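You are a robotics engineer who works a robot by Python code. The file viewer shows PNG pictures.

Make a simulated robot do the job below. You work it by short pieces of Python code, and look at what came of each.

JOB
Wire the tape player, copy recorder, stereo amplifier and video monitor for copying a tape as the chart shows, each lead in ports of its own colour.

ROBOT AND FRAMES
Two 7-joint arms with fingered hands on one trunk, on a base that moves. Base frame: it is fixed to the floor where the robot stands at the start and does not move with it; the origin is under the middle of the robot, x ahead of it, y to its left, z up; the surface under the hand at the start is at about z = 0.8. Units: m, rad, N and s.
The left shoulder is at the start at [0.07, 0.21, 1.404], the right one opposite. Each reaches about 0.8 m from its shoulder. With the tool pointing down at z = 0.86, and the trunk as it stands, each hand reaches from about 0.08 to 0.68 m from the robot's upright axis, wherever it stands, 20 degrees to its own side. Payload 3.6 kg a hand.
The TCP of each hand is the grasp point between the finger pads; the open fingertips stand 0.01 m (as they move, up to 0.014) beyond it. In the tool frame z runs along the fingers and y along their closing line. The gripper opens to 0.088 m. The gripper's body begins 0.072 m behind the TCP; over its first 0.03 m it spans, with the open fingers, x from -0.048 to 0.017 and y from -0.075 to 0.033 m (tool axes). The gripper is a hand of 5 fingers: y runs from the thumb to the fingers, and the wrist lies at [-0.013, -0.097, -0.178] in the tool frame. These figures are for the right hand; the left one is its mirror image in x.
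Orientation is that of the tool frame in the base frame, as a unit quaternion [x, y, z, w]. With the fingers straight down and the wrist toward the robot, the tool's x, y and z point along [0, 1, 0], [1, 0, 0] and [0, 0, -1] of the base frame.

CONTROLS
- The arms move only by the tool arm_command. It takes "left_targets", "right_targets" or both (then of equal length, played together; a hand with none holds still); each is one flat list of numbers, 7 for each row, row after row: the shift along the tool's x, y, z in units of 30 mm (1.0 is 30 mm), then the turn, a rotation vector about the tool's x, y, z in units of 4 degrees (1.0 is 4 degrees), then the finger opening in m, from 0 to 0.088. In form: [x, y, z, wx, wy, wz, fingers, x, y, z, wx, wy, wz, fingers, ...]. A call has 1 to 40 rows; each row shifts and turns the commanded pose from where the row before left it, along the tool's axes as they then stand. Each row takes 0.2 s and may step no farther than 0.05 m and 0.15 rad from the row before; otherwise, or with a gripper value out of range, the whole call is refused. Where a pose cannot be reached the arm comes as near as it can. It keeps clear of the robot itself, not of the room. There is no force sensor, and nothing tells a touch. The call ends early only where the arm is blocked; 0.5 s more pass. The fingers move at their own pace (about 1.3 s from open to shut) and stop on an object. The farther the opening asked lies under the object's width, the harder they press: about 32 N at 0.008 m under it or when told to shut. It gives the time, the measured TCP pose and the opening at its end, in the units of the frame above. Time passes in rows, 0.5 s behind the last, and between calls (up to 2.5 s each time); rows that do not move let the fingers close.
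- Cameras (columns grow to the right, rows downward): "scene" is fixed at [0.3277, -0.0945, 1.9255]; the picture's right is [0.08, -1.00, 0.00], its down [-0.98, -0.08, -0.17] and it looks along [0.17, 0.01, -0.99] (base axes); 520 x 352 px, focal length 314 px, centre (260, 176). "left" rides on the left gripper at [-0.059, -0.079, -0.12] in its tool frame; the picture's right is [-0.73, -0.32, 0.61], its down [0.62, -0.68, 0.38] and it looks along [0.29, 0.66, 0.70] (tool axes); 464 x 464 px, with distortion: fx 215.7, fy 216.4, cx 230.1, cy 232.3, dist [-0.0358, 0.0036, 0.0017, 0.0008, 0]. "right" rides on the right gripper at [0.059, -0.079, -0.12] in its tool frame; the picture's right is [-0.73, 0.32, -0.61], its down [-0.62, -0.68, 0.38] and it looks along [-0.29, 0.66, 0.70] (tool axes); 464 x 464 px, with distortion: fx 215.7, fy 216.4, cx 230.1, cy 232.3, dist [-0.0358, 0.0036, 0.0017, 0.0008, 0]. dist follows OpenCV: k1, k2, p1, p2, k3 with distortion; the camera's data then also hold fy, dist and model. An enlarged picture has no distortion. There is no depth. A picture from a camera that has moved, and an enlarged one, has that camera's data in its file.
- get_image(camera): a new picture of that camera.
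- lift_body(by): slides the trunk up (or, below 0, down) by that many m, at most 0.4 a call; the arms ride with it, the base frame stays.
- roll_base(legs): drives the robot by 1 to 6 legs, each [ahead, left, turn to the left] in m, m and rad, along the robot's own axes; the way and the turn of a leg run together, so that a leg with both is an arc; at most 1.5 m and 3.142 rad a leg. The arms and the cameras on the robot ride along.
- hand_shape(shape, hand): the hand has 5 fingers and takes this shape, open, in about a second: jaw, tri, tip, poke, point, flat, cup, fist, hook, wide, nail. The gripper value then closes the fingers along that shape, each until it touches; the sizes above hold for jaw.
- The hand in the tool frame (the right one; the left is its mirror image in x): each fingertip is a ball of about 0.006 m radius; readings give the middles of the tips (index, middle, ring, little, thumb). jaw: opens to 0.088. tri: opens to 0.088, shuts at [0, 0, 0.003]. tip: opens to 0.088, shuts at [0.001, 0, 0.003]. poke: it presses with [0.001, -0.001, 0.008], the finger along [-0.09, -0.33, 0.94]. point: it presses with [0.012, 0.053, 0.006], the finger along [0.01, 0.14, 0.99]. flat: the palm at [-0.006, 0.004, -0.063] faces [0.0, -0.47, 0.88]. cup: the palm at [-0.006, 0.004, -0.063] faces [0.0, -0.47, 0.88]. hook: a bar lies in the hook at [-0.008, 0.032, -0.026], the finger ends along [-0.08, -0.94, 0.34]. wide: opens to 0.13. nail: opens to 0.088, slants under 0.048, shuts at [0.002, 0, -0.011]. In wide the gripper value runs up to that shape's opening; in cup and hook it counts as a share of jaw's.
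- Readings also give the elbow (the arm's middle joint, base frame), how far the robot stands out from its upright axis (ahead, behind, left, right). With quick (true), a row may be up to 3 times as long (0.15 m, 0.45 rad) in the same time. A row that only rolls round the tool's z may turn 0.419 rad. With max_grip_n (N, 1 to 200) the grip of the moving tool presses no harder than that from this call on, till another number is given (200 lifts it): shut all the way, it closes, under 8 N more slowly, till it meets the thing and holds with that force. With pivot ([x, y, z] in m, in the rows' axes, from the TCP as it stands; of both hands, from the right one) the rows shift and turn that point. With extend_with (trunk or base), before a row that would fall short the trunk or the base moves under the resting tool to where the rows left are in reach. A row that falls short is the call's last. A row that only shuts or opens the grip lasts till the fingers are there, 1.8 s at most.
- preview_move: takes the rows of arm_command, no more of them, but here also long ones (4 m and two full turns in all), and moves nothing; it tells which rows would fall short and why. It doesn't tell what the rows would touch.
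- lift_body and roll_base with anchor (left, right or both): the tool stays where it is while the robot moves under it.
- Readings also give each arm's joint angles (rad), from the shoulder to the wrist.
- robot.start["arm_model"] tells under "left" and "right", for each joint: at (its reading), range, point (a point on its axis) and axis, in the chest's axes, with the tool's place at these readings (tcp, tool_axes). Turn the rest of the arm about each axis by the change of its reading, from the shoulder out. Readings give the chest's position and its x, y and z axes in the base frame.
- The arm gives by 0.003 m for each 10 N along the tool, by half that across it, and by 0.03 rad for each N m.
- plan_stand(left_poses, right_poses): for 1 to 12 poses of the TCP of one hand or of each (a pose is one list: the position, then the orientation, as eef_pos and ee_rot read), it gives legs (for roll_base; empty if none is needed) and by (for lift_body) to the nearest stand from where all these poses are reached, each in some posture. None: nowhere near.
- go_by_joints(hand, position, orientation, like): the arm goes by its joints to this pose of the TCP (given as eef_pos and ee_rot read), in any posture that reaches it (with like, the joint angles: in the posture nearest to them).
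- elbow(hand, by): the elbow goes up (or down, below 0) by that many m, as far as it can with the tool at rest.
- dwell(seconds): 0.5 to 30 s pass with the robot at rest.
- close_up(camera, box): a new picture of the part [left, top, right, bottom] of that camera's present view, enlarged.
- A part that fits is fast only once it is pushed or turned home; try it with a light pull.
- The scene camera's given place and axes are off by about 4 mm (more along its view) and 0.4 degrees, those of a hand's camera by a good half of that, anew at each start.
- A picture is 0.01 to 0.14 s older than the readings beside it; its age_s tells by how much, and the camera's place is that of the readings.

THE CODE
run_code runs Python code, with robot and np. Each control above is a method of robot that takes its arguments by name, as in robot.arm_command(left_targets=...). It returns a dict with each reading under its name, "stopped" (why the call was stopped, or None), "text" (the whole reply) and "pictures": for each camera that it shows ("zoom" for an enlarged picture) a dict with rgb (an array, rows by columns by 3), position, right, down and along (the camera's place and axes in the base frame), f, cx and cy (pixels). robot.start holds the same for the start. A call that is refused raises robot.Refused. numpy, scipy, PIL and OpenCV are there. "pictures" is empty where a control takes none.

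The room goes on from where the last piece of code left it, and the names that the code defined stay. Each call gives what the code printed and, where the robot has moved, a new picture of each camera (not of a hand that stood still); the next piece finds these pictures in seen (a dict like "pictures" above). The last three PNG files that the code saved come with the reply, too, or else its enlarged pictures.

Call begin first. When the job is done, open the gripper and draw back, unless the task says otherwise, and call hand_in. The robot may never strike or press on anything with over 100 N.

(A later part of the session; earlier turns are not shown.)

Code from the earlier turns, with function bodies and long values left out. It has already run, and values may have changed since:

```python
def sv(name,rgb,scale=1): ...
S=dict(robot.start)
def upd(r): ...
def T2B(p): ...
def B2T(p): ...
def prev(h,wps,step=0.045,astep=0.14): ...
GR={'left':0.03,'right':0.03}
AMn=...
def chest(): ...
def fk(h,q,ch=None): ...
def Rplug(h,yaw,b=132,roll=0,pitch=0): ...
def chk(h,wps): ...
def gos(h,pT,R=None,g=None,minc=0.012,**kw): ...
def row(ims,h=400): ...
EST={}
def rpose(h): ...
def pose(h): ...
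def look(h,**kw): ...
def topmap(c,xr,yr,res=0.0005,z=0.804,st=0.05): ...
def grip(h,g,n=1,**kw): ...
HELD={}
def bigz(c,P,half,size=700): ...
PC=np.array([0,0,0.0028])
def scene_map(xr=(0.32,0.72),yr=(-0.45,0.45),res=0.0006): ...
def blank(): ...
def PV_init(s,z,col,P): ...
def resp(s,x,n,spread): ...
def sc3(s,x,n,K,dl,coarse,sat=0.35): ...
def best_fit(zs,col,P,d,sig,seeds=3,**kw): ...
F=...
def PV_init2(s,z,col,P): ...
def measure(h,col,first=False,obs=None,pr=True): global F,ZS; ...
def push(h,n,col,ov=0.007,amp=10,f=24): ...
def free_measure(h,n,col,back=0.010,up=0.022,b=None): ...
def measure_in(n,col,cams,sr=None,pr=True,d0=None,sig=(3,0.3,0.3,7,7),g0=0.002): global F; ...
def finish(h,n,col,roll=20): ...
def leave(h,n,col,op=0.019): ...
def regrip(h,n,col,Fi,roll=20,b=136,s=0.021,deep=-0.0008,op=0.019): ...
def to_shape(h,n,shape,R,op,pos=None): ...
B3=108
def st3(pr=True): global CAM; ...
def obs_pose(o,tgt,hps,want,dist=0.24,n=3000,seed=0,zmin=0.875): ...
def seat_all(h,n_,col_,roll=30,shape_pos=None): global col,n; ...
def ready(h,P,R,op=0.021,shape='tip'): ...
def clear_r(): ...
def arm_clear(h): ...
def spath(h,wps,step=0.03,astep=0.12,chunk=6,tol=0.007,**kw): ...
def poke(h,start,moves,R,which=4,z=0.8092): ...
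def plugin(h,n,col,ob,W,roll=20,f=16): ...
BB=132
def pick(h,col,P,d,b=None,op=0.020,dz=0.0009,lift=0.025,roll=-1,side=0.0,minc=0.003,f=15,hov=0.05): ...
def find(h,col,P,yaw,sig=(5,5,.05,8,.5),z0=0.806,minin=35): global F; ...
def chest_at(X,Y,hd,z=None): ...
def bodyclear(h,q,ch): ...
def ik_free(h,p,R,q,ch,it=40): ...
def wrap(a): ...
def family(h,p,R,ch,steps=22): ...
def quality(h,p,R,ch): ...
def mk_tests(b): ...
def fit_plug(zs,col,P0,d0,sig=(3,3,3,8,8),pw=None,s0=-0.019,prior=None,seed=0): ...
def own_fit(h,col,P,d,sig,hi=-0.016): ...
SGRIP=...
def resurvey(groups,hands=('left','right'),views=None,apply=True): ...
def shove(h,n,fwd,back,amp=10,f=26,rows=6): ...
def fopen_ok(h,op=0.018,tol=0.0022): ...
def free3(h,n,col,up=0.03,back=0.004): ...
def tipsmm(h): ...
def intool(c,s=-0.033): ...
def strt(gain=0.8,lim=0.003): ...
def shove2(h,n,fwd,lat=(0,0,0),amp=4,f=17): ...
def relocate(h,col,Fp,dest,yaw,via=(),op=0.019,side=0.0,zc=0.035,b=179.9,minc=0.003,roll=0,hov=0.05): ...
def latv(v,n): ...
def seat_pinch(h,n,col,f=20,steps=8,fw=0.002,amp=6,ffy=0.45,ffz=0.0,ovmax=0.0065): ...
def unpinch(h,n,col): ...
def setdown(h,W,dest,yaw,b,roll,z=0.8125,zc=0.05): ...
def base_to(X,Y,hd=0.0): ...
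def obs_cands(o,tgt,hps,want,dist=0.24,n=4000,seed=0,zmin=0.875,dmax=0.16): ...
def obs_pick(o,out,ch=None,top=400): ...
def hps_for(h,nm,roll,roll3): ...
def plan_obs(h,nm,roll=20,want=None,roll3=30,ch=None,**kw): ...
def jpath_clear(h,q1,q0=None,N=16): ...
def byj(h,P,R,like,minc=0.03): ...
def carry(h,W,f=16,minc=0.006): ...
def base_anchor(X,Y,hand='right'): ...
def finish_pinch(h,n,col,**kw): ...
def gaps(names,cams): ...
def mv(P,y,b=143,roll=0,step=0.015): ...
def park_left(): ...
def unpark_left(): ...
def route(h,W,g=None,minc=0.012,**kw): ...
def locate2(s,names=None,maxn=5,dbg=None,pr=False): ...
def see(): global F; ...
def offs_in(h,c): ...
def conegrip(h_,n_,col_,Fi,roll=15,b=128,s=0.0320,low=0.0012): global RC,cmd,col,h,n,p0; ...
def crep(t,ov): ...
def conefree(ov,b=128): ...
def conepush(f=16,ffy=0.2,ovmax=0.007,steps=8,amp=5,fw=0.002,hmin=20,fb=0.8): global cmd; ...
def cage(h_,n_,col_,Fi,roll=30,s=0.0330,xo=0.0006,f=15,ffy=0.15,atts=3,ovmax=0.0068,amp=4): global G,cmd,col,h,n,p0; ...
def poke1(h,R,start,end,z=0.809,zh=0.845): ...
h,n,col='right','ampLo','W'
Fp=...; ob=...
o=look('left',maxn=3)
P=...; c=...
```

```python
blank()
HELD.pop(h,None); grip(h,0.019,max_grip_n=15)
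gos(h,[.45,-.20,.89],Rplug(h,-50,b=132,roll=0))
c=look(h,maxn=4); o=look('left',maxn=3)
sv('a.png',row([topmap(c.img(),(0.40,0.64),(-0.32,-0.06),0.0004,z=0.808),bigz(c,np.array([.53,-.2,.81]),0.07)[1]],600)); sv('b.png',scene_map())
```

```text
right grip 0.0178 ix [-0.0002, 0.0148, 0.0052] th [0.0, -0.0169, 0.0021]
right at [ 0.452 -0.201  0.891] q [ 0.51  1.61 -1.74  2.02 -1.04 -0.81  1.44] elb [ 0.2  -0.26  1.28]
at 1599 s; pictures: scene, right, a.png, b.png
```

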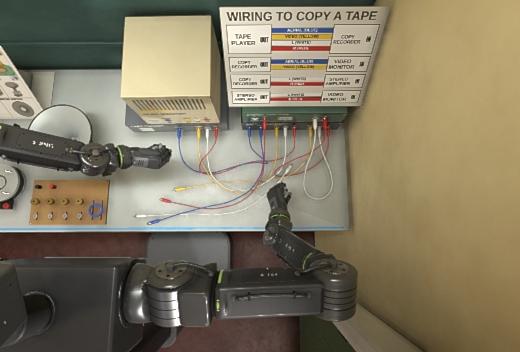

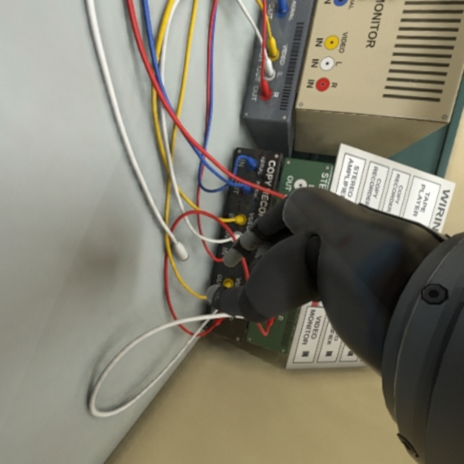

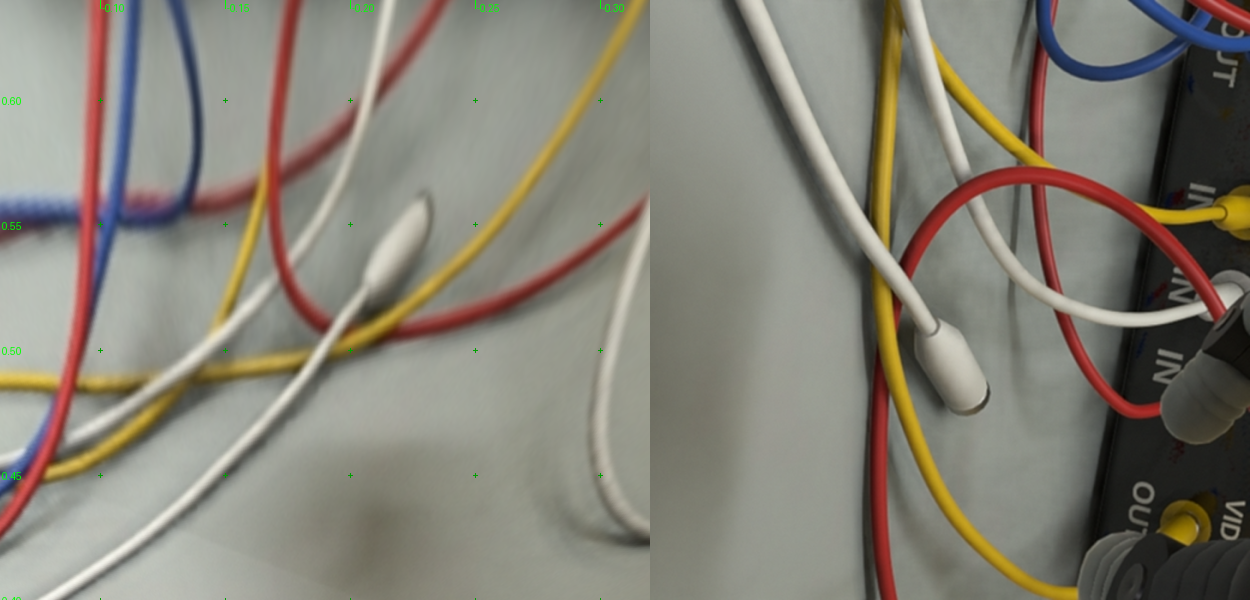

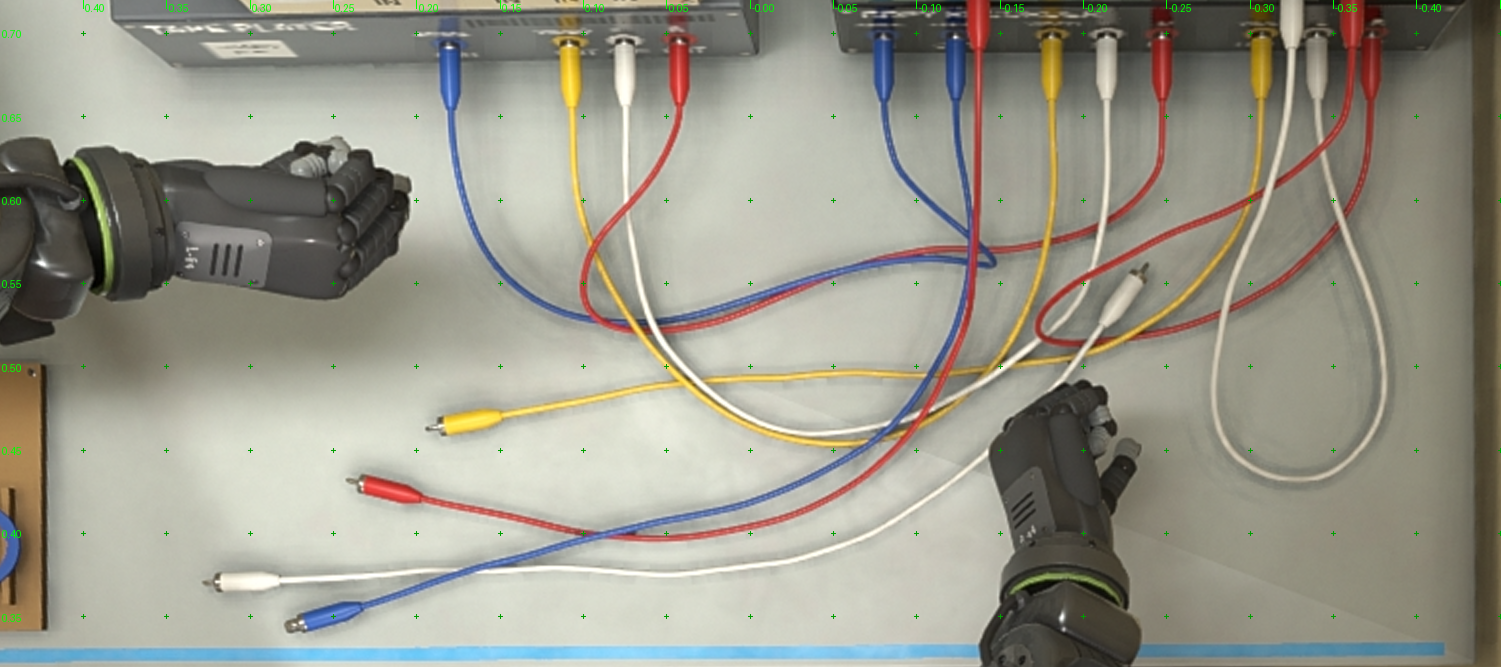

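```python
blank()
h='right'
try:
    W=[(T2B([.59,.33,1.04]),Rplug('left',-25,b=132,roll=5),GR['left']),(T2B([.585,.46,1.06]),Rplug('left',-30,b=132,roll=5),GR['left'])]
    print(chk('left',W),prev('left',W)[:100]); spath('left',W); print(S['left_joint angles'],arm_clear('left'))
    route(h,[([.47,-.12,.98],-15,132,5),([.46,.03,.98],35,132,5),([.40,.20,.93],80,132,0),([.372,.29,.870],90,132,-1)],g=0.019)
    Fp=find(h,'W',[.371,.320],90,sig=(6,6,.05,10,.5),minin=30)
finally:
    sv('a.png',F['ims'][0])
```

```text
(0.08391603546877903, 'horn:th1') every row is in reach
left fingertips at the last pose, as now bent (base frame): [[0.543, 0.49, 1.0
[2.077, 1.236, -2.513, 2.065, -0.531, 0.452, 0.6] (0.1805032296720322, 'horn')
Traceback (most recent call last):
  File "code207", line 6, in <module>
    route(h,[([.47,-.12,.98],-15,132,5),([.46,.03,.98],35,132,5),([.40,.20,.93],80,132,0),([.372,.29,.870],90,132,-1)],g=0.019)
    ~~~~~^^^^^^^^^^^^^^^^^^^^^^^^^^^^^^^^^^^^^^^^^^^^^^^^^^^^^^^^^^^^^^^^^^^^^^^^^^^^^^^^^^^^^^^^^^^^^^^^^^^^^^^^^^^^^^^^^^^^^^
  File "code169", line 16, in route
    spath(h,W,**kw); print(h,'q',np.round(S[h+'_joint angles'],2),'elb',B2T(S[h+'_elbow']).round(2),arm_clear(h))
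    ~~~~~^^^^^^^^^^
  File "code74", line 17, in spath
    if np.linalg.norm(p1-p)>tol or Rot.from_matrix(R1@R.T).magnitude()>0.04: raise Abort('fell short %s q %s | %s'%(B2T(p1-p),S[h+'_joint angles'],[l for l in r['text'].split('\n') if 'short' in l]))
                                                                             ^^^^^^^^^^^^^^^^^^^^^^^^^^^^^^^^^^^^^^^^^^^^^^^^^^^^^^^^^^^^^^^^^^^^^^^^^^^^^^^^^^^^^^^^^^^^^^^^^^^^^^^^^^^^^^^^^^^^^^^^^^
Abort: fell short [ 0.0584 -0.174   0.0891] q [-1.157, 2.466, 0.054, 2.19, -2.381, -0.559, 2.073] | ['right hand out of reach, approached as far as the arm can: row 3 (row 3: joint 1 at its end (1 is at the shoulder); short by 0.013 m and 0.052 rad)']
at 1608 s; pictures: scene, right, left, a.png
```

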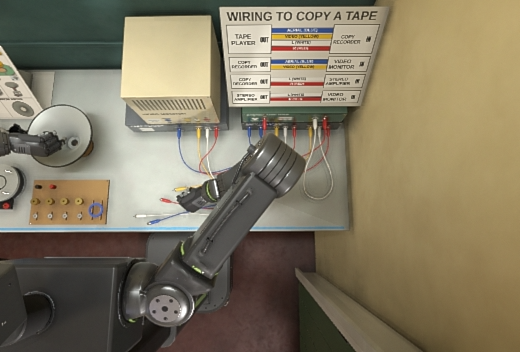

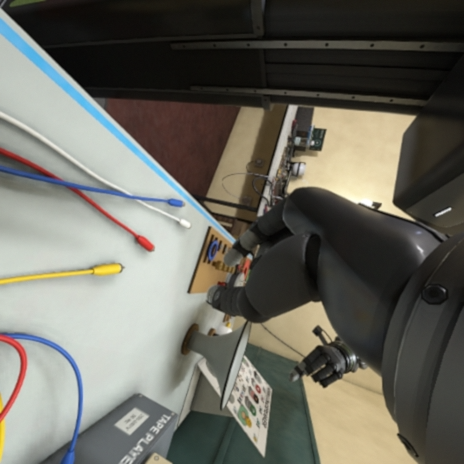

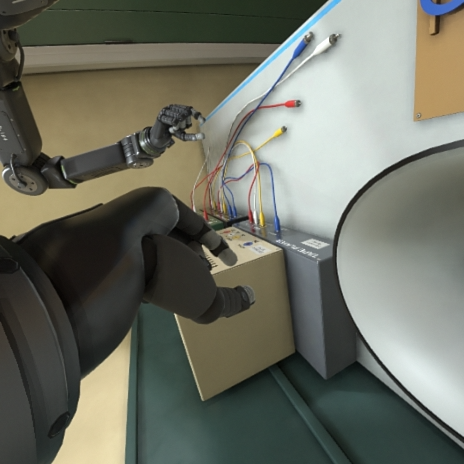

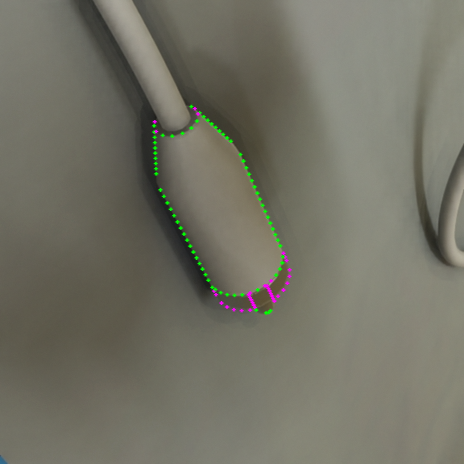

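```python
EST.clear()
m=scene_map(); blank(); sv('b.png',m)
sv('c.png',robot.get_image(camera='scene')['pictures']['scene']['rgb'],2)
h='right'
print(AMn[h]['lo'],AMn[h]['hi'],S['chest position'],B2T(S['chest position']))
print(B2T(rpose(h)[0]),S[h+'_joint angles'],B2T(S[h+'_elbow']))
for P,yaw in [((.372,.29,.87),90),((.43,.12,.96),60),((.43,.385,.82),75),((.47,-.17,.82),-35),((.464,.17,.82),98),((.428,.22,.82),77),((.345,.26,.82),103)]:
    R=Rplug(h,yaw,b=132,roll=0)
    print(P,yaw,quality(h,T2B(P),R,chest()))
```

```text
[-1.1519 -0.4014 -2.5656  0.0349 -2.8623 -1.4137 -3.002 ] [2.9671 2.5656 2.5656 2.5133 2.8623 1.4137 3.002 ] [0.1117, 0.2723, 1.2951] [0.1329 0.2626 1.2951]
[0.4304 0.116  0.9591] [-1.157, 2.466, 0.054, 2.19, -2.381, -0.559, 2.073] [ 0.4329 -0.1374  1.3651]
(0.372, 0.29, 0.87) 90 (np.float64(0.6144112664164033), array([ 0.9618,  0.5684, -1.8558,  1.8041, -1.0998,  0.7993,  0.4514]))
(0.43, 0.12, 0.96) 60 (np.float64(0.3705441668498892), array([ 1.3653,  1.2534, -2.1197,  2.1427, -0.7361,  0.6526,  0.2827]))
(0.43, 0.385, 0.82) 75 (np.float64(0.5017348089580691), array([ 0.9803,  0.2406, -1.9848,  1.4241, -0.7645,  0.5222,  0.3391]))
(0.47, -0.17, 0.82) -35 (np.float64(0.7791466239844758), array([-0.0282,  1.3916, -1.1786,  1.7341,  1.6987,  0.6235, -1.5243]))
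(0.464, 0.17, 0.82) 98 (np.float64(0.30931812135590997), array([ 1.2061,  0.4949, -2.2523,  1.2919, -0.5009,  1.1044, -0.2967]))
(0.428, 0.22, 0.82) 77 (np.float64(0.6406989070668911), array([ 0.8875,  0.7082, -1.8323,  1.6136, -0.8813,  0.773 ,  0.1632]))
(0.345, 0.26, 0.82) 103 (np.float64(0.502880790973497), array([ 0.9656,  0.4906, -1.9981,  1.6364, -1.0053,  0.9108,  0.1569]))
at 1608 s; pictures: b.png, c.png
```

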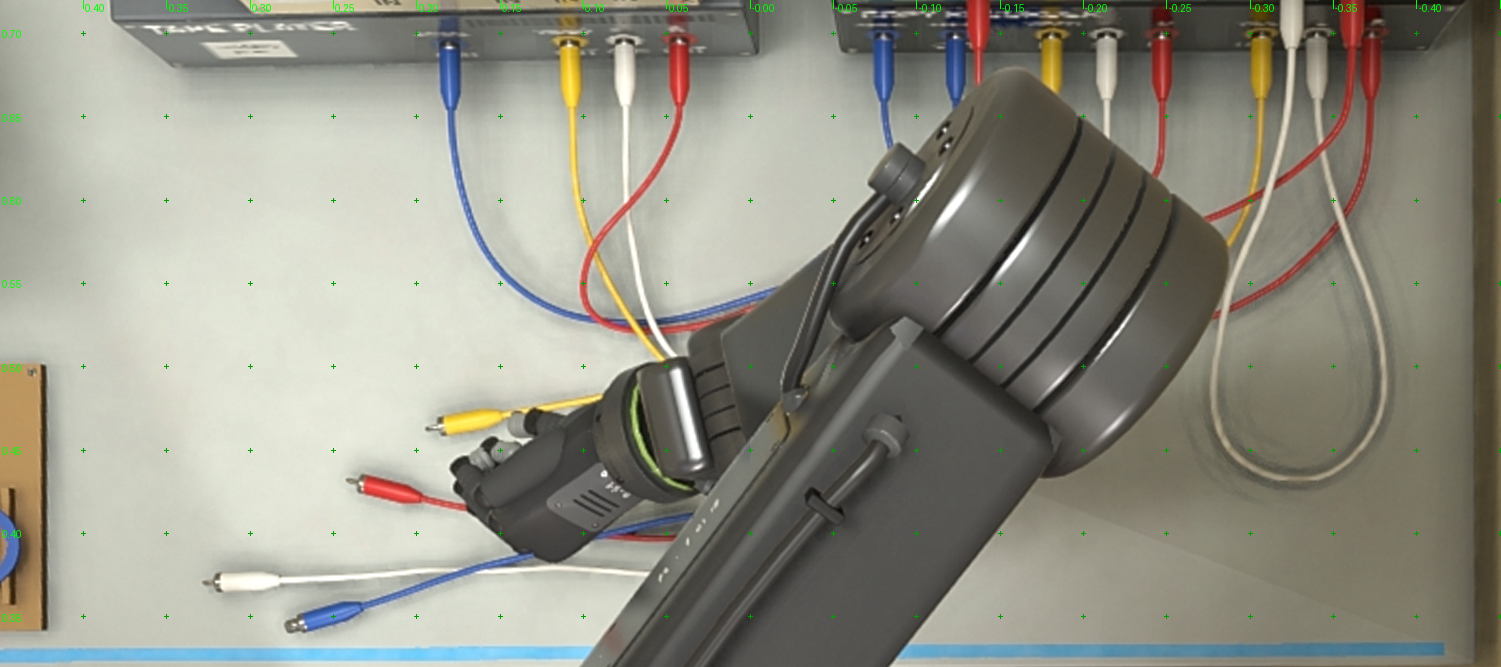

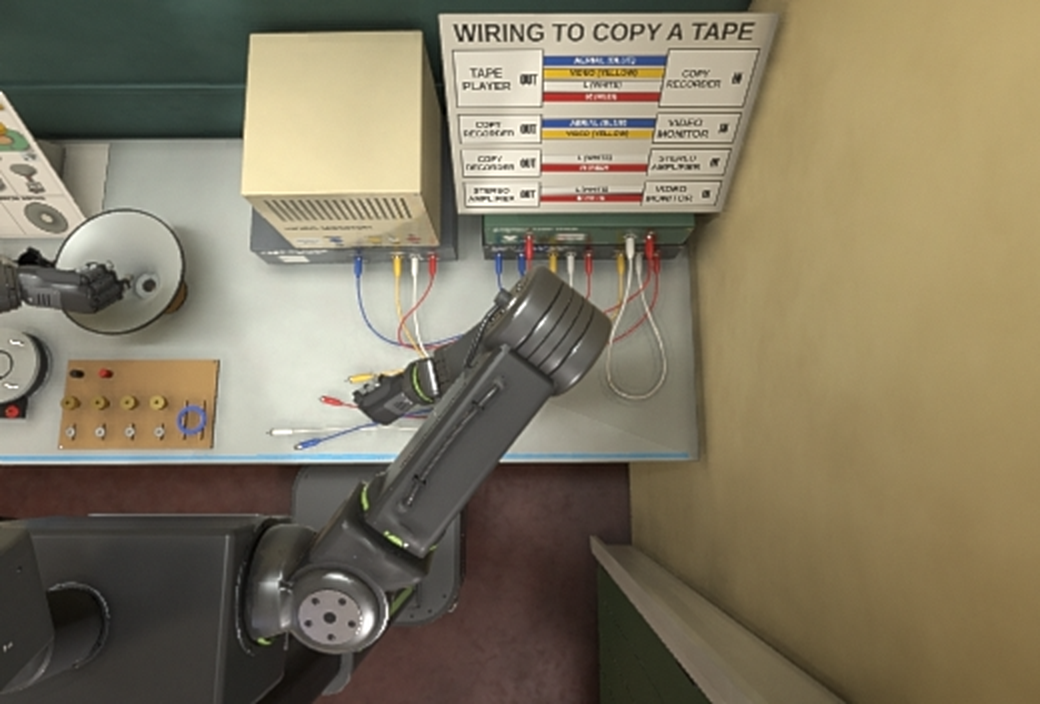

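```python
h='right'
R=Rplug(h,75,b=132,roll=0); P=(.40,.2,.98)
v,q=quality(h,T2B(P),R,chest()); print(v,q)
print(jpath_clear(h,q))
q0=np.array(S[h+'_joint angles'])
for t in np.linspace(0,1,9):
    p,R_,pts,_=fk(h,q0+(q-q0)*t); print(round(t,2),B2T(p).round(3),B2T(pts[3]).round(3),B2T(pts[5]).round(3))
p,R0=rpose(h)
for qq in family(h,p,R0,chest())[::2]:
    _,_,pts,_=fk(h,qq); print(qq.round(2),B2T(pts[3]).round(2))
```

```text
0.306247029249076 [ 1.4773  0.9586 -2.1851  2.207  -0.7853  0.6071  0.4124]
(np.float64(0.06567592999045035), 'low', np.float64(0.67))
0.0 [0.426 0.116 0.958] [ 0.431 -0.139  1.365] [ 0.437 -0.037  1.091]
0.12 [0.492 0.002 0.975] [ 0.362 -0.186  1.406] [ 0.428 -0.111  1.13 ]
0.25 [ 0.504 -0.082  0.985] [ 0.289 -0.222  1.406] [ 0.398 -0.155  1.142]
0.38 [ 0.49  -0.109  0.969] [ 0.234 -0.245  1.37 ] [ 0.373 -0.164  1.126]
0.5 [ 0.478 -0.072  0.94 ] [ 0.211 -0.255  1.315] [ 0.37  -0.14   1.098]
0.62 [0.474 0.011 0.925] [ 0.226 -0.253  1.26 ] [ 0.388 -0.093  1.076]
0.75 [0.463 0.105 0.935] [ 0.272 -0.24   1.226] [ 0.416 -0.036  1.072]
0.88 [0.435 0.176 0.959] [ 0.334 -0.216  1.224] [0.442 0.018 1.085]
1.0 [0.4  0.2  0.98] [ 0.393 -0.185  1.26 ] [0.462 0.055 1.108]
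[ 1.44  1.27 -2.21  2.18 -0.77  0.58  0.31] [ 0.31 -0.23  1.26]
[ 1.29  1.3  -2.04  2.18 -0.85  0.61  0.37] [ 0.3  -0.24  1.25]
[ 1.14  1.31 -1.86  2.18 -0.91  0.65  0.42] [ 0.29 -0.24  1.24]
[ 0.98  1.32 -1.69  2.18 -0.96  0.68  0.46] [ 0.28 -0.24  1.23]
[ 0.82  1.32 -1.51  2.18 -1.01  0.72  0.5 ] [ 0.28 -0.24  1.23]
[ 0.66  1.32 -1.33  2.18 -1.05  0.75  0.53] [ 0.27 -0.24  1.22]
[ 0.5   1.3  -1.15  2.18 -1.1   0.79  0.56] [ 0.26 -0.24  1.21]
[ 0.34  1.28 -0.97  2.18 -1.14  0.84  0.59] [ 0.25 -0.23  1.2 ]
[ 0.19  1.24 -0.79  2.18 -1.19  0.9   0.62] [ 0.24 -0.23  1.18]
[ 0.05  1.18 -0.62  2.18 -1.25  0.97  0.66] [ 0.23 -0.23  1.16]
[-0.07  1.1  -0.46  2.18 -1.31  1.07  0.69] [ 0.22 -0.22  1.14]
[-0.15  0.99 -0.32  2.18 -1.38  1.19  0.72] [ 0.2  -0.2   1.12]
[-0.21  0.86 -0.19  2.18 -1.46  1.33  0.74] [ 0.19 -0.18  1.09]
[-0.24  0.72 -0.09  2.18 -1.53  1.48  0.76] [ 0.17 -0.15  1.06]
[-0.25  0.57  0.    2.18 -1.6   1.64  0.76] [ 0.16 -0.11  1.04]
[-0.24  0.41  0.09  2.18 -1.68  1.8   0.74] [ 0.16 -0.07  1.02]
[-0.22  0.26  0.17  2.18 -1.76  1.95  0.72] [ 0.16 -0.03  1.  ]
[-0.19  0.11  0.25  2.18 -1.86  2.11  0.68] [0.17 0.01 0.99]
[-0.15 -0.02  0.33  2.18 -1.96  2.25  0.62] [0.18 0.05 0.99]
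[-0.1  -0.15  0.41  2.18 -2.08  2.37  0.54] [0.2  0.09 0.99]
[-0.04 -0.25  0.49  2.18 -2.22  2.48  0.43] [0.21 0.12 0.99]
[ 0.01 -0.34  0.57  2.18 -2.37  2.56  0.31] [0.23 0.14 1.  ]
[ 1.44  1.27 -2.21  2.18 -0.77  0.58  0.31] [ 0.31 -0.23  1.26]
[ 1.57  1.23 -2.37  2.18 -0.68  0.54  0.23] [ 0.32 -0.23  1.27]
[ 1.68  1.19 -2.51  2.18 -0.56  0.5   0.12] [ 0.33 -0.23  1.29]
[ 1.77  1.13 -2.62  2.18 -0.42  0.47 -0.  ] [ 0.34 -0.22  1.3 ]
[ 1.83  1.08 -2.72  2.18 -0.26  0.45 -0.14] [ 0.36 -0.21  1.31]
[ 1.88  1.02 -2.79  2.18 -0.09  0.44 -0.29] [ 0.37 -0.2   1.32]
[ 1.92  0.96 -2.86  2.18  0.08  0.44 -0.45] [ 0.38 -0.19  1.33]
[ 1.94  0.9  -2.92  2.18  0.25  0.45 -0.6 ] [ 0.39 -0.18  1.34]
[ 1.97  0.83 -2.97  2.18  0.42  0.47 -0.76] [ 0.41 -0.17  1.35]
[ 1.98  0.75 -3.03  2.18  0.59  0.51 -0.91] [ 0.42 -0.16  1.36]
[ 1.99  0.66 -3.09  2.18  0.76  0.57 -1.05] [ 0.43 -0.14  1.37]
[ 1.99  0.56 -3.15  2.18  0.91  0.65 -1.18] [ 0.45 -0.11  1.38]
[ 1.99  0.44 -3.22  2.18  1.06  0.76 -1.28] [ 0.46 -0.08  1.38]
[ 1.97  0.31 -3.29  2.18  1.18  0.88 -1.37] [ 0.48 -0.04  1.38]
[ 1.95  0.16 -3.36  2.18  1.28  1.02 -1.43] [ 0.49 -0.    1.38]
[ 1.91  0.02 -3.45  2.18  1.38  1.18 -1.47] [0.5  0.04 1.37]
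[ 1.85 -0.12 -3.54  2.18  1.46  1.33 -1.49] [0.5  0.08 1.36]
[ 1.79 -0.26 -3.63  2.18  1.53  1.49 -1.51] [0.5  0.12 1.34]
[ 1.71 -0.38 -3.74  2.18  1.61  1.64 -1.51] [0.49 0.15 1.31]
[ 1.62 -0.49 -3.86  2.18  1.68  1.78 -1.5 ] [0.48 0.18 1.29]
[ 1.51 -0.58 -4.    2.18  1.75  1.92 -1.48] [0.47 0.2  1.26]
[ 1.39 -0.66 -4.14  2.18  1.82  2.05 -1.45] [0.45 0.22 1.23]
at 1608 s; pictures: none, as the robot has not moved
```

```python
h='right'
byj(h,(.41,.2,.98),Rplug(h,75,b=132,roll=0),[0.9,0.95,-1.55,2.2,-1.0,0.75,0.55])
print(prev(h,[(T2B((.372,.29,.87)),Rplug(h,90,b=132,roll=0),0.019)]))
```

```text
joint path True [ 1.    1.04 -1.6   2.17 -1.08  0.86  0.65] (np.float64(0.06062030198654467), 'low', np.float64(0.67))
right [0.411 0.199 0.98 ] [0.942, 1.044, -1.55, 2.185, -1.115, 0.874, 0.667] [ 0.35 -0.2   1.19] None
every row is in reach
right fingertips at the last pose, as now bent (base frame): [[0.332, 0.321, 0.868], [0.352, 0.295, 0.902], [0.354, 0.3, 0.917], [0.355, 0.302, 0.928], [0.364, 0.323, 0.868]]
at 1612 s; pictures: scene, right
```

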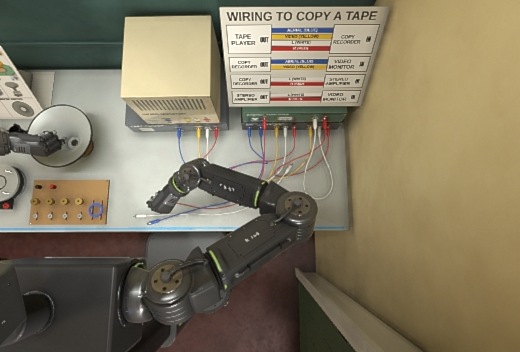

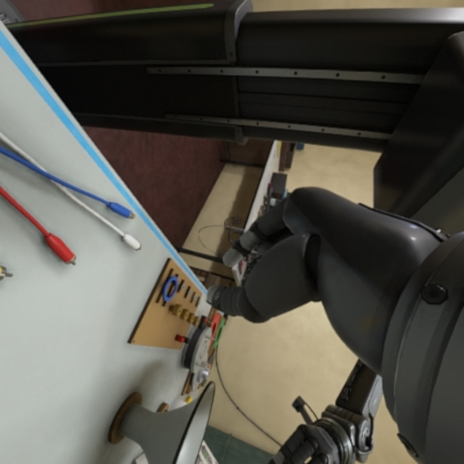

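```python
h='right'; col='W'
Fw=find('left','W',[.371,.320],90)
route(h,[((.372,.285,.885),90,132,0)],g=0.019)
blank(); sv('b.png',Fw['ims'][0])
```

```text
found [0.37   0.3265 0.806 ] [92.  0.] [82] n 0 raw z,pitch [ 0.806 -0.1  ]
right q [ 0.86  0.62 -1.69  1.87 -1.23  0.91  0.55] elb [ 0.4  -0.1   1.12] (0.15554205449479924, 'table')
at 1614 s; pictures: scene, right, b.png
```

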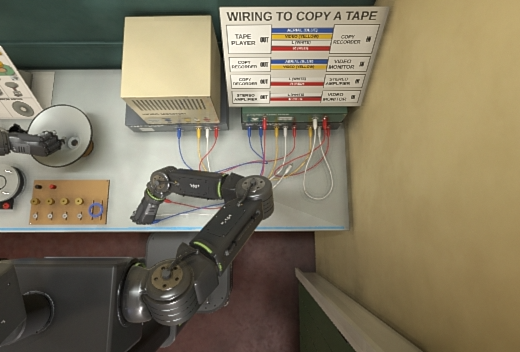

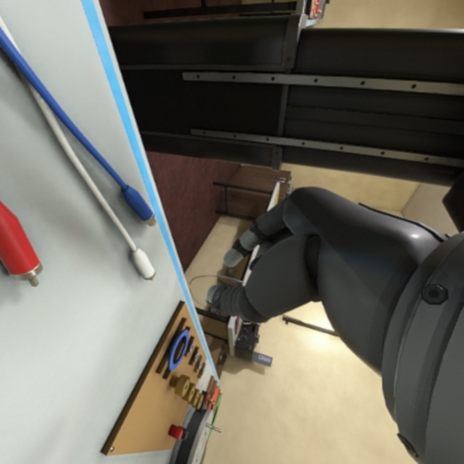

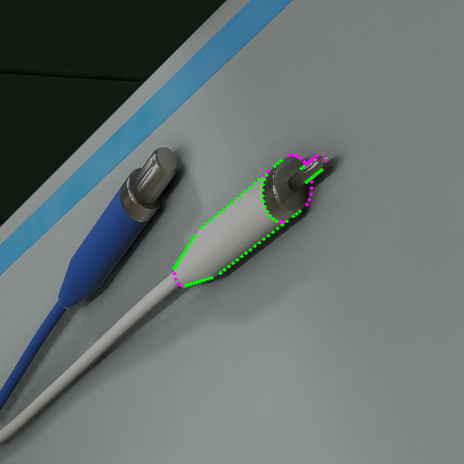

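```python
Fr=find('right','W',[.370,.323],91,minin=20)
m=scene_map((0.32,0.50),(0.15,0.42),0.0003)
blank(); sv('b.png',Fr['ims'][0]); sv('c.png',m)
print(SGRIP,PC,BB,B3)
import dis
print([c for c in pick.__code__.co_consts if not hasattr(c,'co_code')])
```

```text
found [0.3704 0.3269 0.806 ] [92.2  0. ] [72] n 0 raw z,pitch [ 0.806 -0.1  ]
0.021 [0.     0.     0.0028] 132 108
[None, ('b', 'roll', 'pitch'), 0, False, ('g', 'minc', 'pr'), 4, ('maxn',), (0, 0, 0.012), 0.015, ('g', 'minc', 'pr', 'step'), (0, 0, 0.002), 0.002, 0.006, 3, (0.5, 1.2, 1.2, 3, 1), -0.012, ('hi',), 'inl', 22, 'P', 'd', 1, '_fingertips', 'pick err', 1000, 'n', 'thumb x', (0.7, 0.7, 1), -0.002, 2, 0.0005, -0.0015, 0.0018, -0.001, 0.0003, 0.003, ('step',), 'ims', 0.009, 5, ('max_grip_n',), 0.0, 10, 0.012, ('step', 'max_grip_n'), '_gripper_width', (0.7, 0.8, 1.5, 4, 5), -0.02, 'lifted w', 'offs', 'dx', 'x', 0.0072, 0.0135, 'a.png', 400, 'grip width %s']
at 1614 s; pictures: b.png, c.png
```

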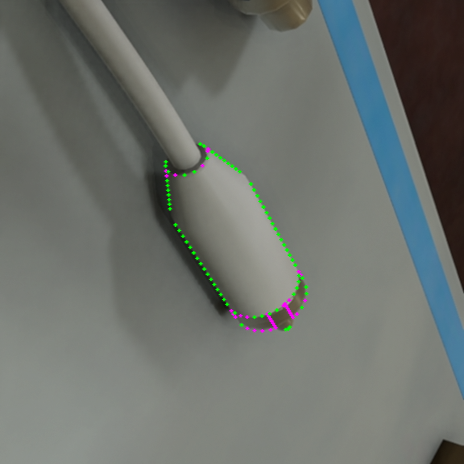

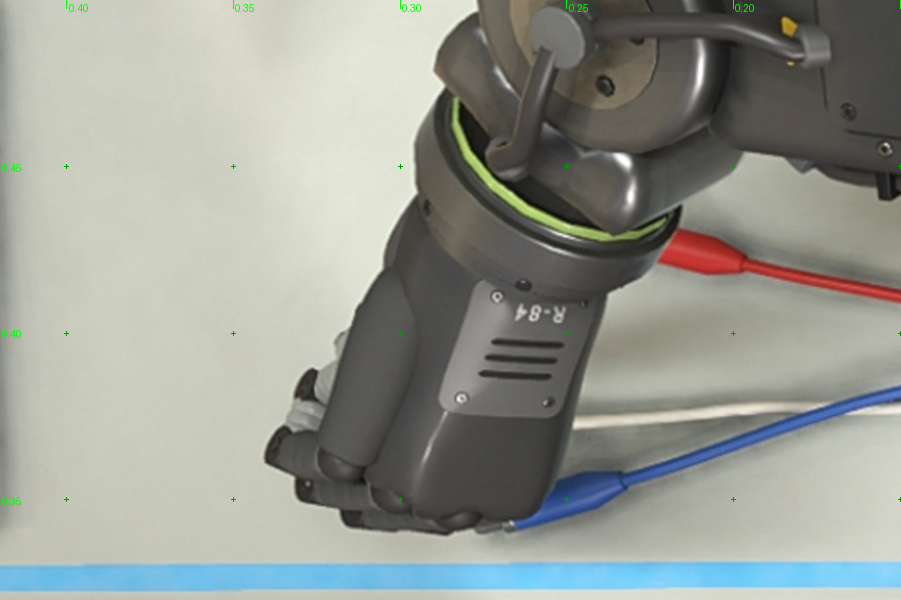

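```python
h='right'; col='W'
pick(h,col,Fr['P'],Fr['d'],op=.019,dz=.0006,lift=0.02,f=13)
print(tipsmm(h))
```

```text
pick err [ 0.4 -0.3  0.3] n 0 inl [39] thumb x -0.0002
right grip 0.0102 ix [0.0004, 0.009, 0.0034] th [0.0001, -0.011, 0.0021]
right grip 0.0088 ix [0.0004, 0.009, 0.0034] th [-0.0004, -0.0099, 0.0024]
lifted w 0.0094 offs [0.2, 1.5] inl [36] dx [ 0.2 -1.1 -1.   0.9  1.8]
[[0.4, 9.0, 3.4], [-7.2, -2.0, -48.6], [-0.4, -9.9, 2.4]]
at 1620 s; pictures: scene, right, 8050_zoom.png, 8055_zoom.png
```

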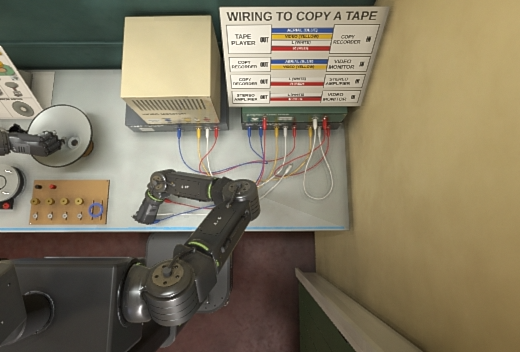

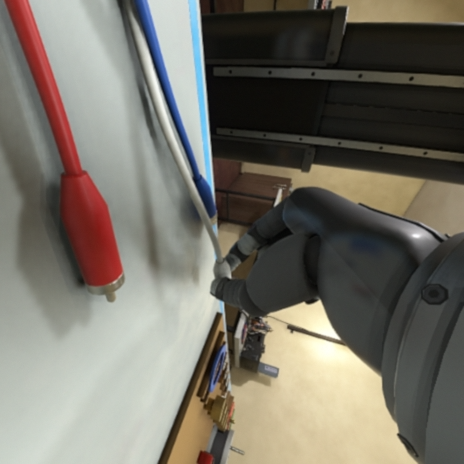

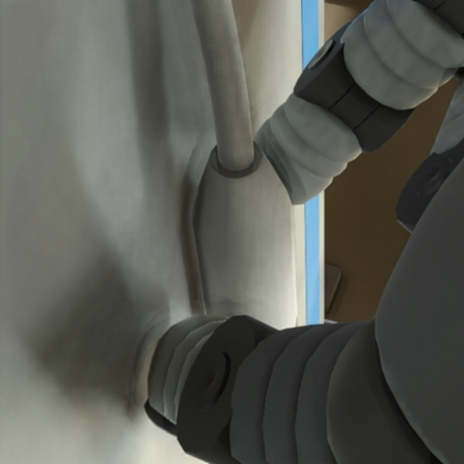

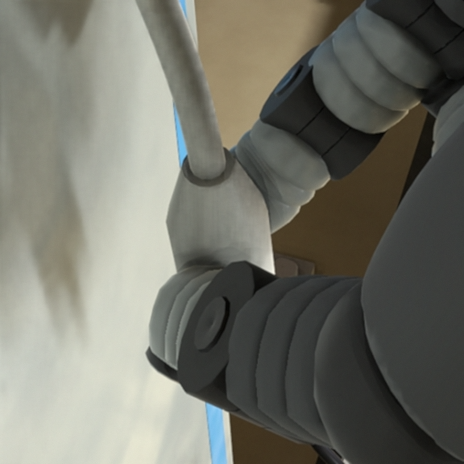

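```python
m0=scene_map((0.36,0.68),(-0.40,-0.02),0.0005)
p=B2T(pose(h)[0]); print(p)
carry(h,[((.385,.365,p[2]),87,0)],f=12)
print(tipsmm(h))
m1=scene_map((0.36,0.68),(-0.40,-0.02),0.0005)
blank(); sv('b.png',np.hstack([m0,m1]))
```

```text
[0.3697 0.3027 0.8284]
w 0.0087 q [ 0.77  0.34 -1.69  1.53 -1.24  0.85  0.51] elb [ 0.4  -0.02  1.08]
[[0.4, 9.0, 3.4], [-7.2, -2.0, -48.6], [-0.4, -9.9, 2.4]]
at 1621 s; pictures: scene, right, b.png
```

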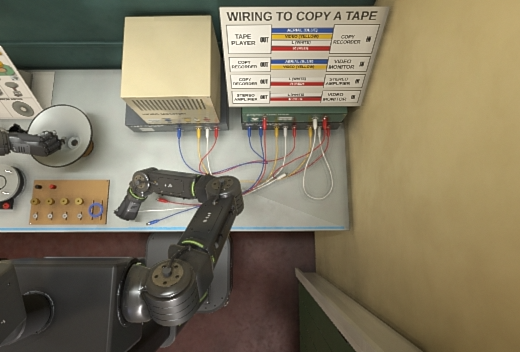

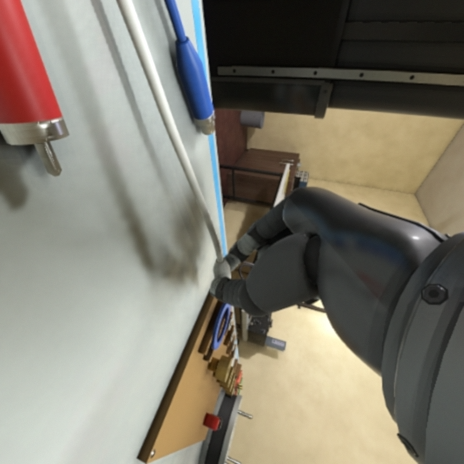

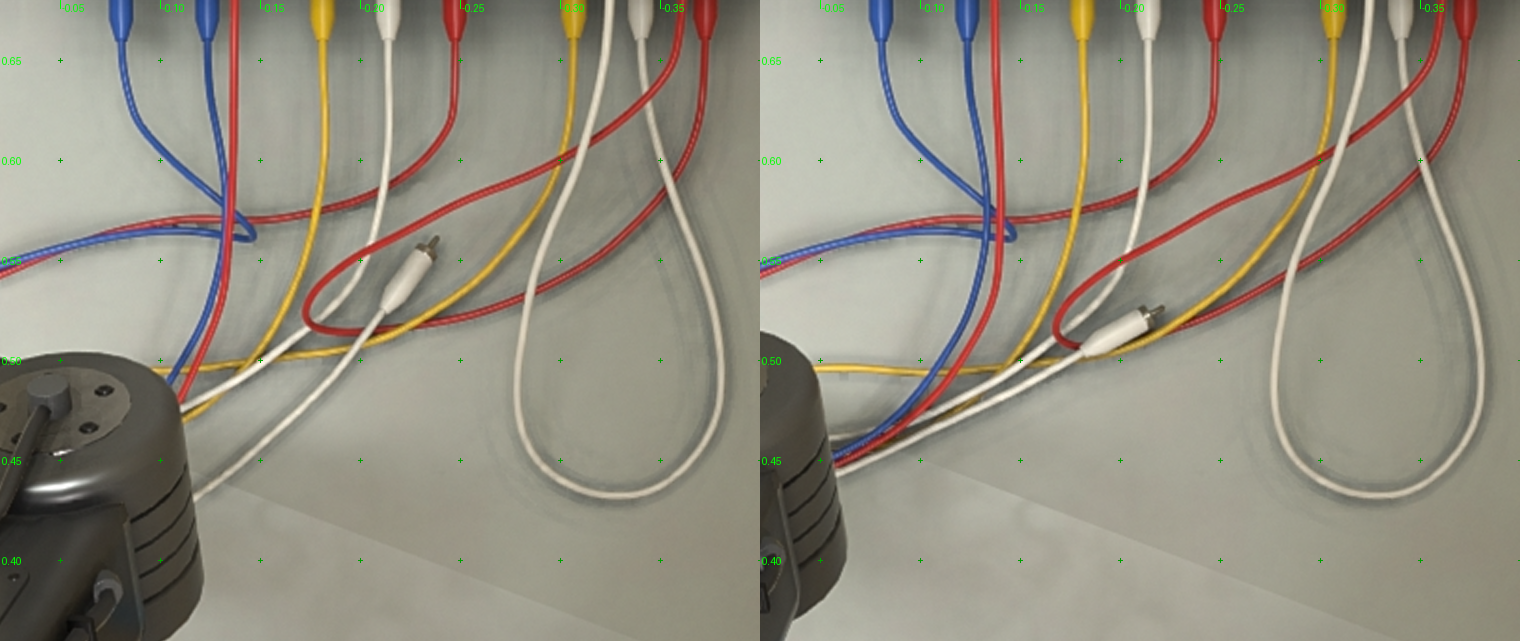

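```python
h='right'
setdown(h,[],(.388,.335),88,132,0,zc=0.02)
W=[((.41,.2,.93),65,132,0),((.42,.05,.94),25,132,5),((.44,-.12,.93),-20,132,5)]
print(prev(h,[(T2B(p),Rplug(h,y,b=b,roll=r_),0.019) for p,y,b,r_ in W]))
```

```text
right grip 0.0192 ix [-0.0006, 0.0164, 0.0032] th [0.0004, -0.0161, 0.0015]
laid down, had 0.0087
every row is in reach
right fingertips at the last pose, as now bent (base frame): [[0.458, -0.068, 0.929], [0.427, -0.077, 0.964], [0.431, -0.079, 0.979], [0.434, -0.079, 0.99], [0.449, -0.099, 0.932]]
at 1626 s; pictures: scene, right
```

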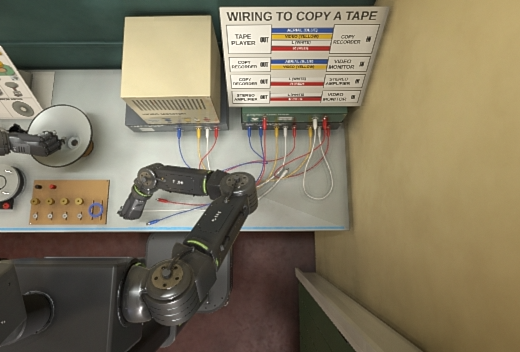

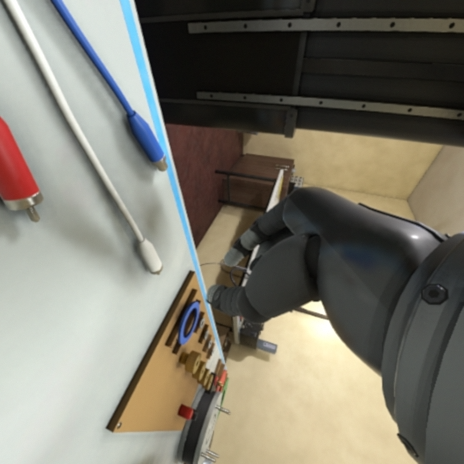

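```python
h='right'
route(h,W,g=0.019)
c=look(h,maxn=4); print(c.n)
z=c.zoom(np.array([.51,-.195,.806]),0.07)
m1=scene_map((0.32,0.72),(-0.40,0.42),0.0006)
blank(); sv('b.png',m1); sv('c.png',z['rgb'],1.5)
```

```text
right q [ 1.65  1.96 -2.57  2.18  1.67  0.09 -1.87] elb [ 0.1  -0.24  1.27] (0.02547579999582257, 'frame')
4
at 1631 s; pictures: scene, right, b.png, c.png
```

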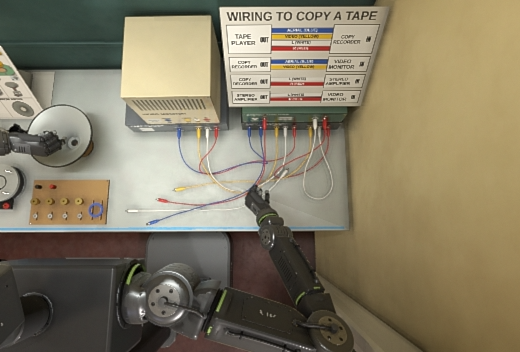

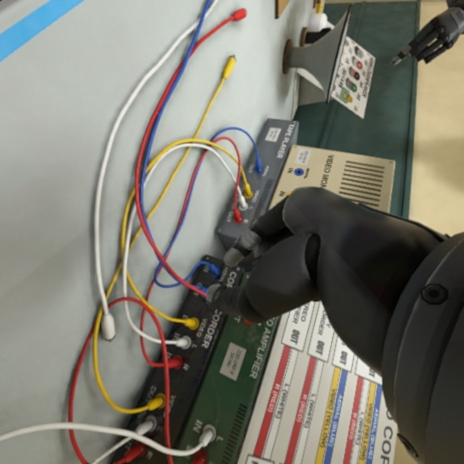

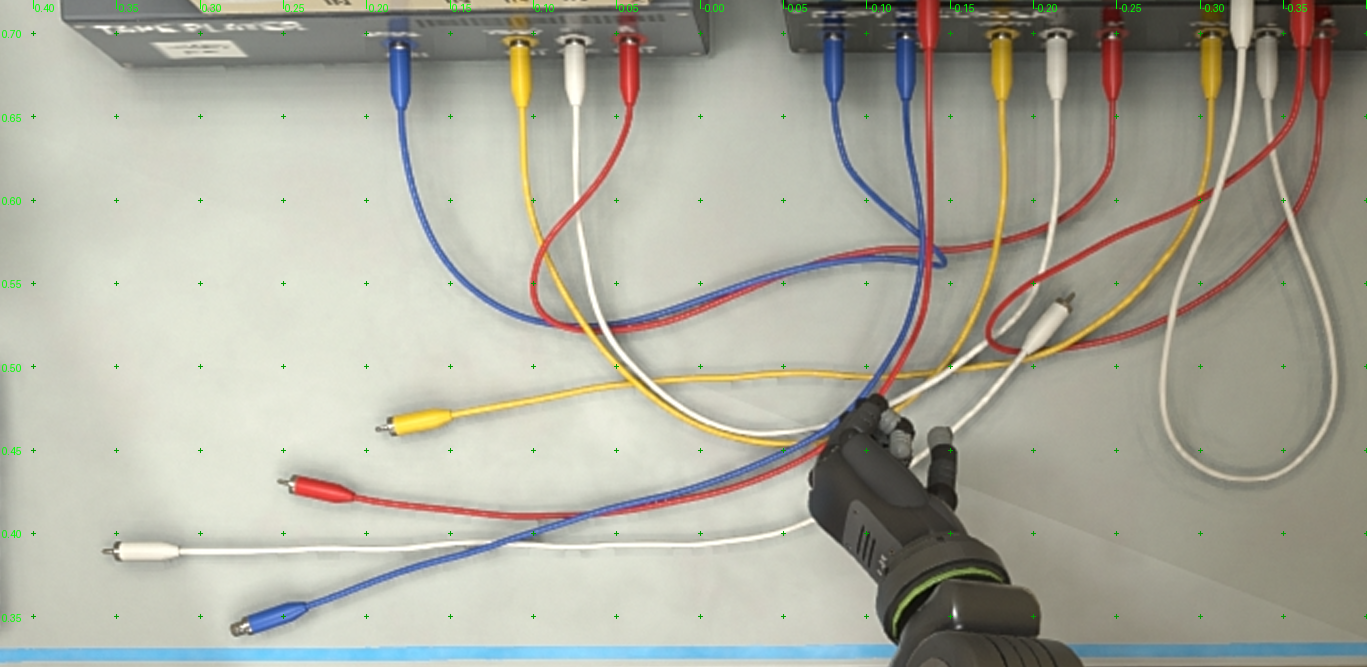

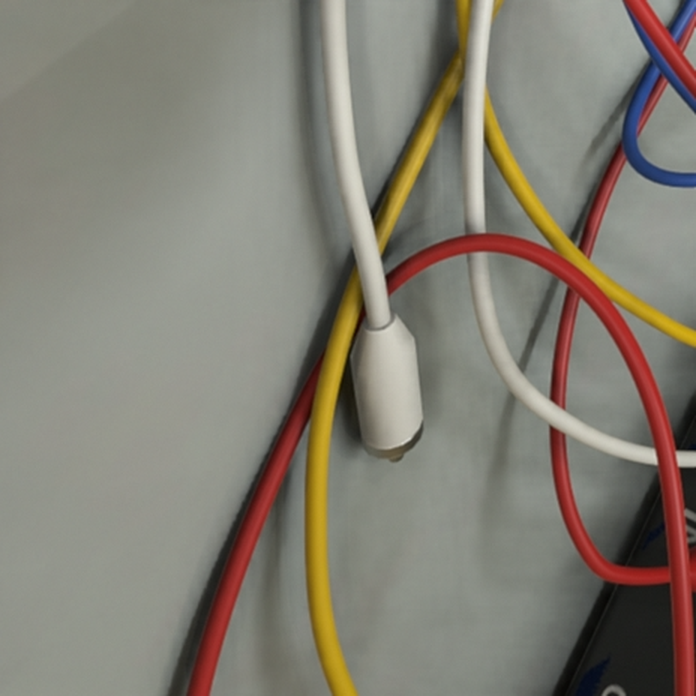

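```python
h='right'
p,R0=rpose(h)
for qq in family(h,p,R0,chest())[::2][:16]:
    _,_,pts,_=fk(h,qq); print(qq.round(2),B2T(pts[3]).round(3))
print()
for P,yaw in [((.472,-.162,.807),-40),((.39,-.155,.82),-30)]:
    for qq in family(h,T2B(P),Rplug(h,yaw),chest())[::2][:14:2]:
        _,_,pts,_=fk(h,qq); print(P,qq.round(2),B2T(pts[3]).round(3))
```

```text
[-1.38  1.12  0.52  2.18 -0.09 -0.01 -0.15] [ 0.084 -0.231  1.253]
[-1.38  1.12  0.52  2.18 -0.26 -0.02  0.02] [ 0.085 -0.231  1.253]
[-1.39  1.12  0.52  2.18 -0.44 -0.02  0.2 ] [ 0.085 -0.231  1.254]
[-1.39  1.12  0.53  2.18 -0.62 -0.02  0.38] [ 0.086 -0.232  1.255]
[-1.4   1.13  0.53  2.18 -0.79 -0.02  0.56] [ 0.087 -0.232  1.255]
[-1.4   1.13  0.53  2.18 -0.97 -0.03  0.74] [ 0.088 -0.233  1.257]
[-1.42  1.14  0.54  2.18 -1.14 -0.04  0.91] [ 0.09  -0.234  1.259]
[-1.45  1.16  0.55  2.18 -1.31 -0.06  1.09] [ 0.095 -0.236  1.263]
[-1.52  1.21  0.59  2.18 -1.42 -0.11  1.23] [ 0.106 -0.241  1.272]
[-1.67  1.27  0.68  2.18 -1.45 -0.2   1.3 ] [ 0.124 -0.247  1.285]
[-1.85  1.32  0.81  2.18 -1.45 -0.27  1.34] [ 0.141 -0.252  1.297]
[-2.03  1.36  0.96  2.18 -1.45 -0.33  1.36] [ 0.155 -0.254  1.305]
[-2.22  1.38  1.12  2.18 -1.44 -0.37  1.38] [ 0.165 -0.255  1.31 ]
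[-2.41  1.39  1.28  2.18 -1.44 -0.41  1.39] [ 0.175 -0.256  1.315]
[-2.59  1.4   1.45  2.18 -1.43 -0.44  1.4 ] [ 0.183 -0.256  1.319]
[-2.78  1.4   1.61  2.18 -1.42 -0.48  1.41] [ 0.192 -0.256  1.323]

(0.472, -0.162, 0.807) [-0.69  0.75  0.03  1.71 -0.41  0.    0.04] [ 0.08 -0.16  1.11]
(0.472, -0.162, 0.807) [-0.69  0.75  0.03  1.71 -0.76  0.    0.39] [ 0.08  -0.159  1.11 ]
(0.472, -0.162, 0.807) [-0.69  0.75  0.03  1.71 -1.12  0.    0.74] [ 0.08  -0.159  1.11 ]
(0.472, -0.162, 0.807) [-0.69  0.75  0.03  1.71 -1.47  0.01  1.09] [ 0.079 -0.158  1.109]
(0.472, -0.162, 0.807) [-0.69  0.76  0.02  1.71 -1.81 -0.01  1.44] [ 0.081 -0.161  1.111]
(0.472, -0.162, 0.807) [-0.69  0.76  0.02  1.71 -2.16 -0.    1.79] [ 0.08 -0.16  1.11]
(0.472, -0.162, 0.807) [-0.69  0.76  0.02  1.71 -2.52 -0.    2.15] [ 0.08 -0.16  1.11]
(0.39, -0.155, 0.82) [-0.98  0.7   0.21  1.78 -0.47  0.27 -0.04] [ 0.023 -0.151  1.149]
(0.39, -0.155, 0.82) [-0.95  0.59  0.29  1.78 -0.84  0.34  0.26] [ 0.012 -0.127  1.133]
(0.39, -0.155, 0.82) [-0.88  0.43  0.4   1.78 -1.19  0.49  0.49] [ 0.005 -0.088  1.107]
(0.39, -0.155, 0.82) [-0.77  0.22  0.57  1.78 -1.47  0.74  0.6 ] [ 0.012 -0.031  1.07 ]
(0.39, -0.155, 0.82) [-0.6   0.01  0.78  1.78 -1.68  1.02  0.59] [0.044 0.028 1.036]
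(0.39, -0.155, 0.82) [-0.39 -0.16  1.03  1.78 -1.87  1.29  0.53] [0.098 0.074 1.011]
(0.39, -0.155, 0.82) [-0.15 -0.26  1.3   1.78 -2.06  1.54  0.43] [0.163 0.102 0.999]
at 1631 s; pictures: none, as the robot has not moved
```

```python
h='right'
r=upd(robot.elbow(hand=h,by=-0.05)); EST.pop(h,None)
print(r['stopped'],S[h+'_joint angles'],B2T(S[h+'_elbow']).round(3),arm_clear(h))
```

```text
None [1.648, 1.962, -2.569, 2.18, 1.669, 0.093, -1.874] [ 0.101 -0.241  1.268] (0.025397795669168832, 'frame')
at 1632 s; pictures: scene
```

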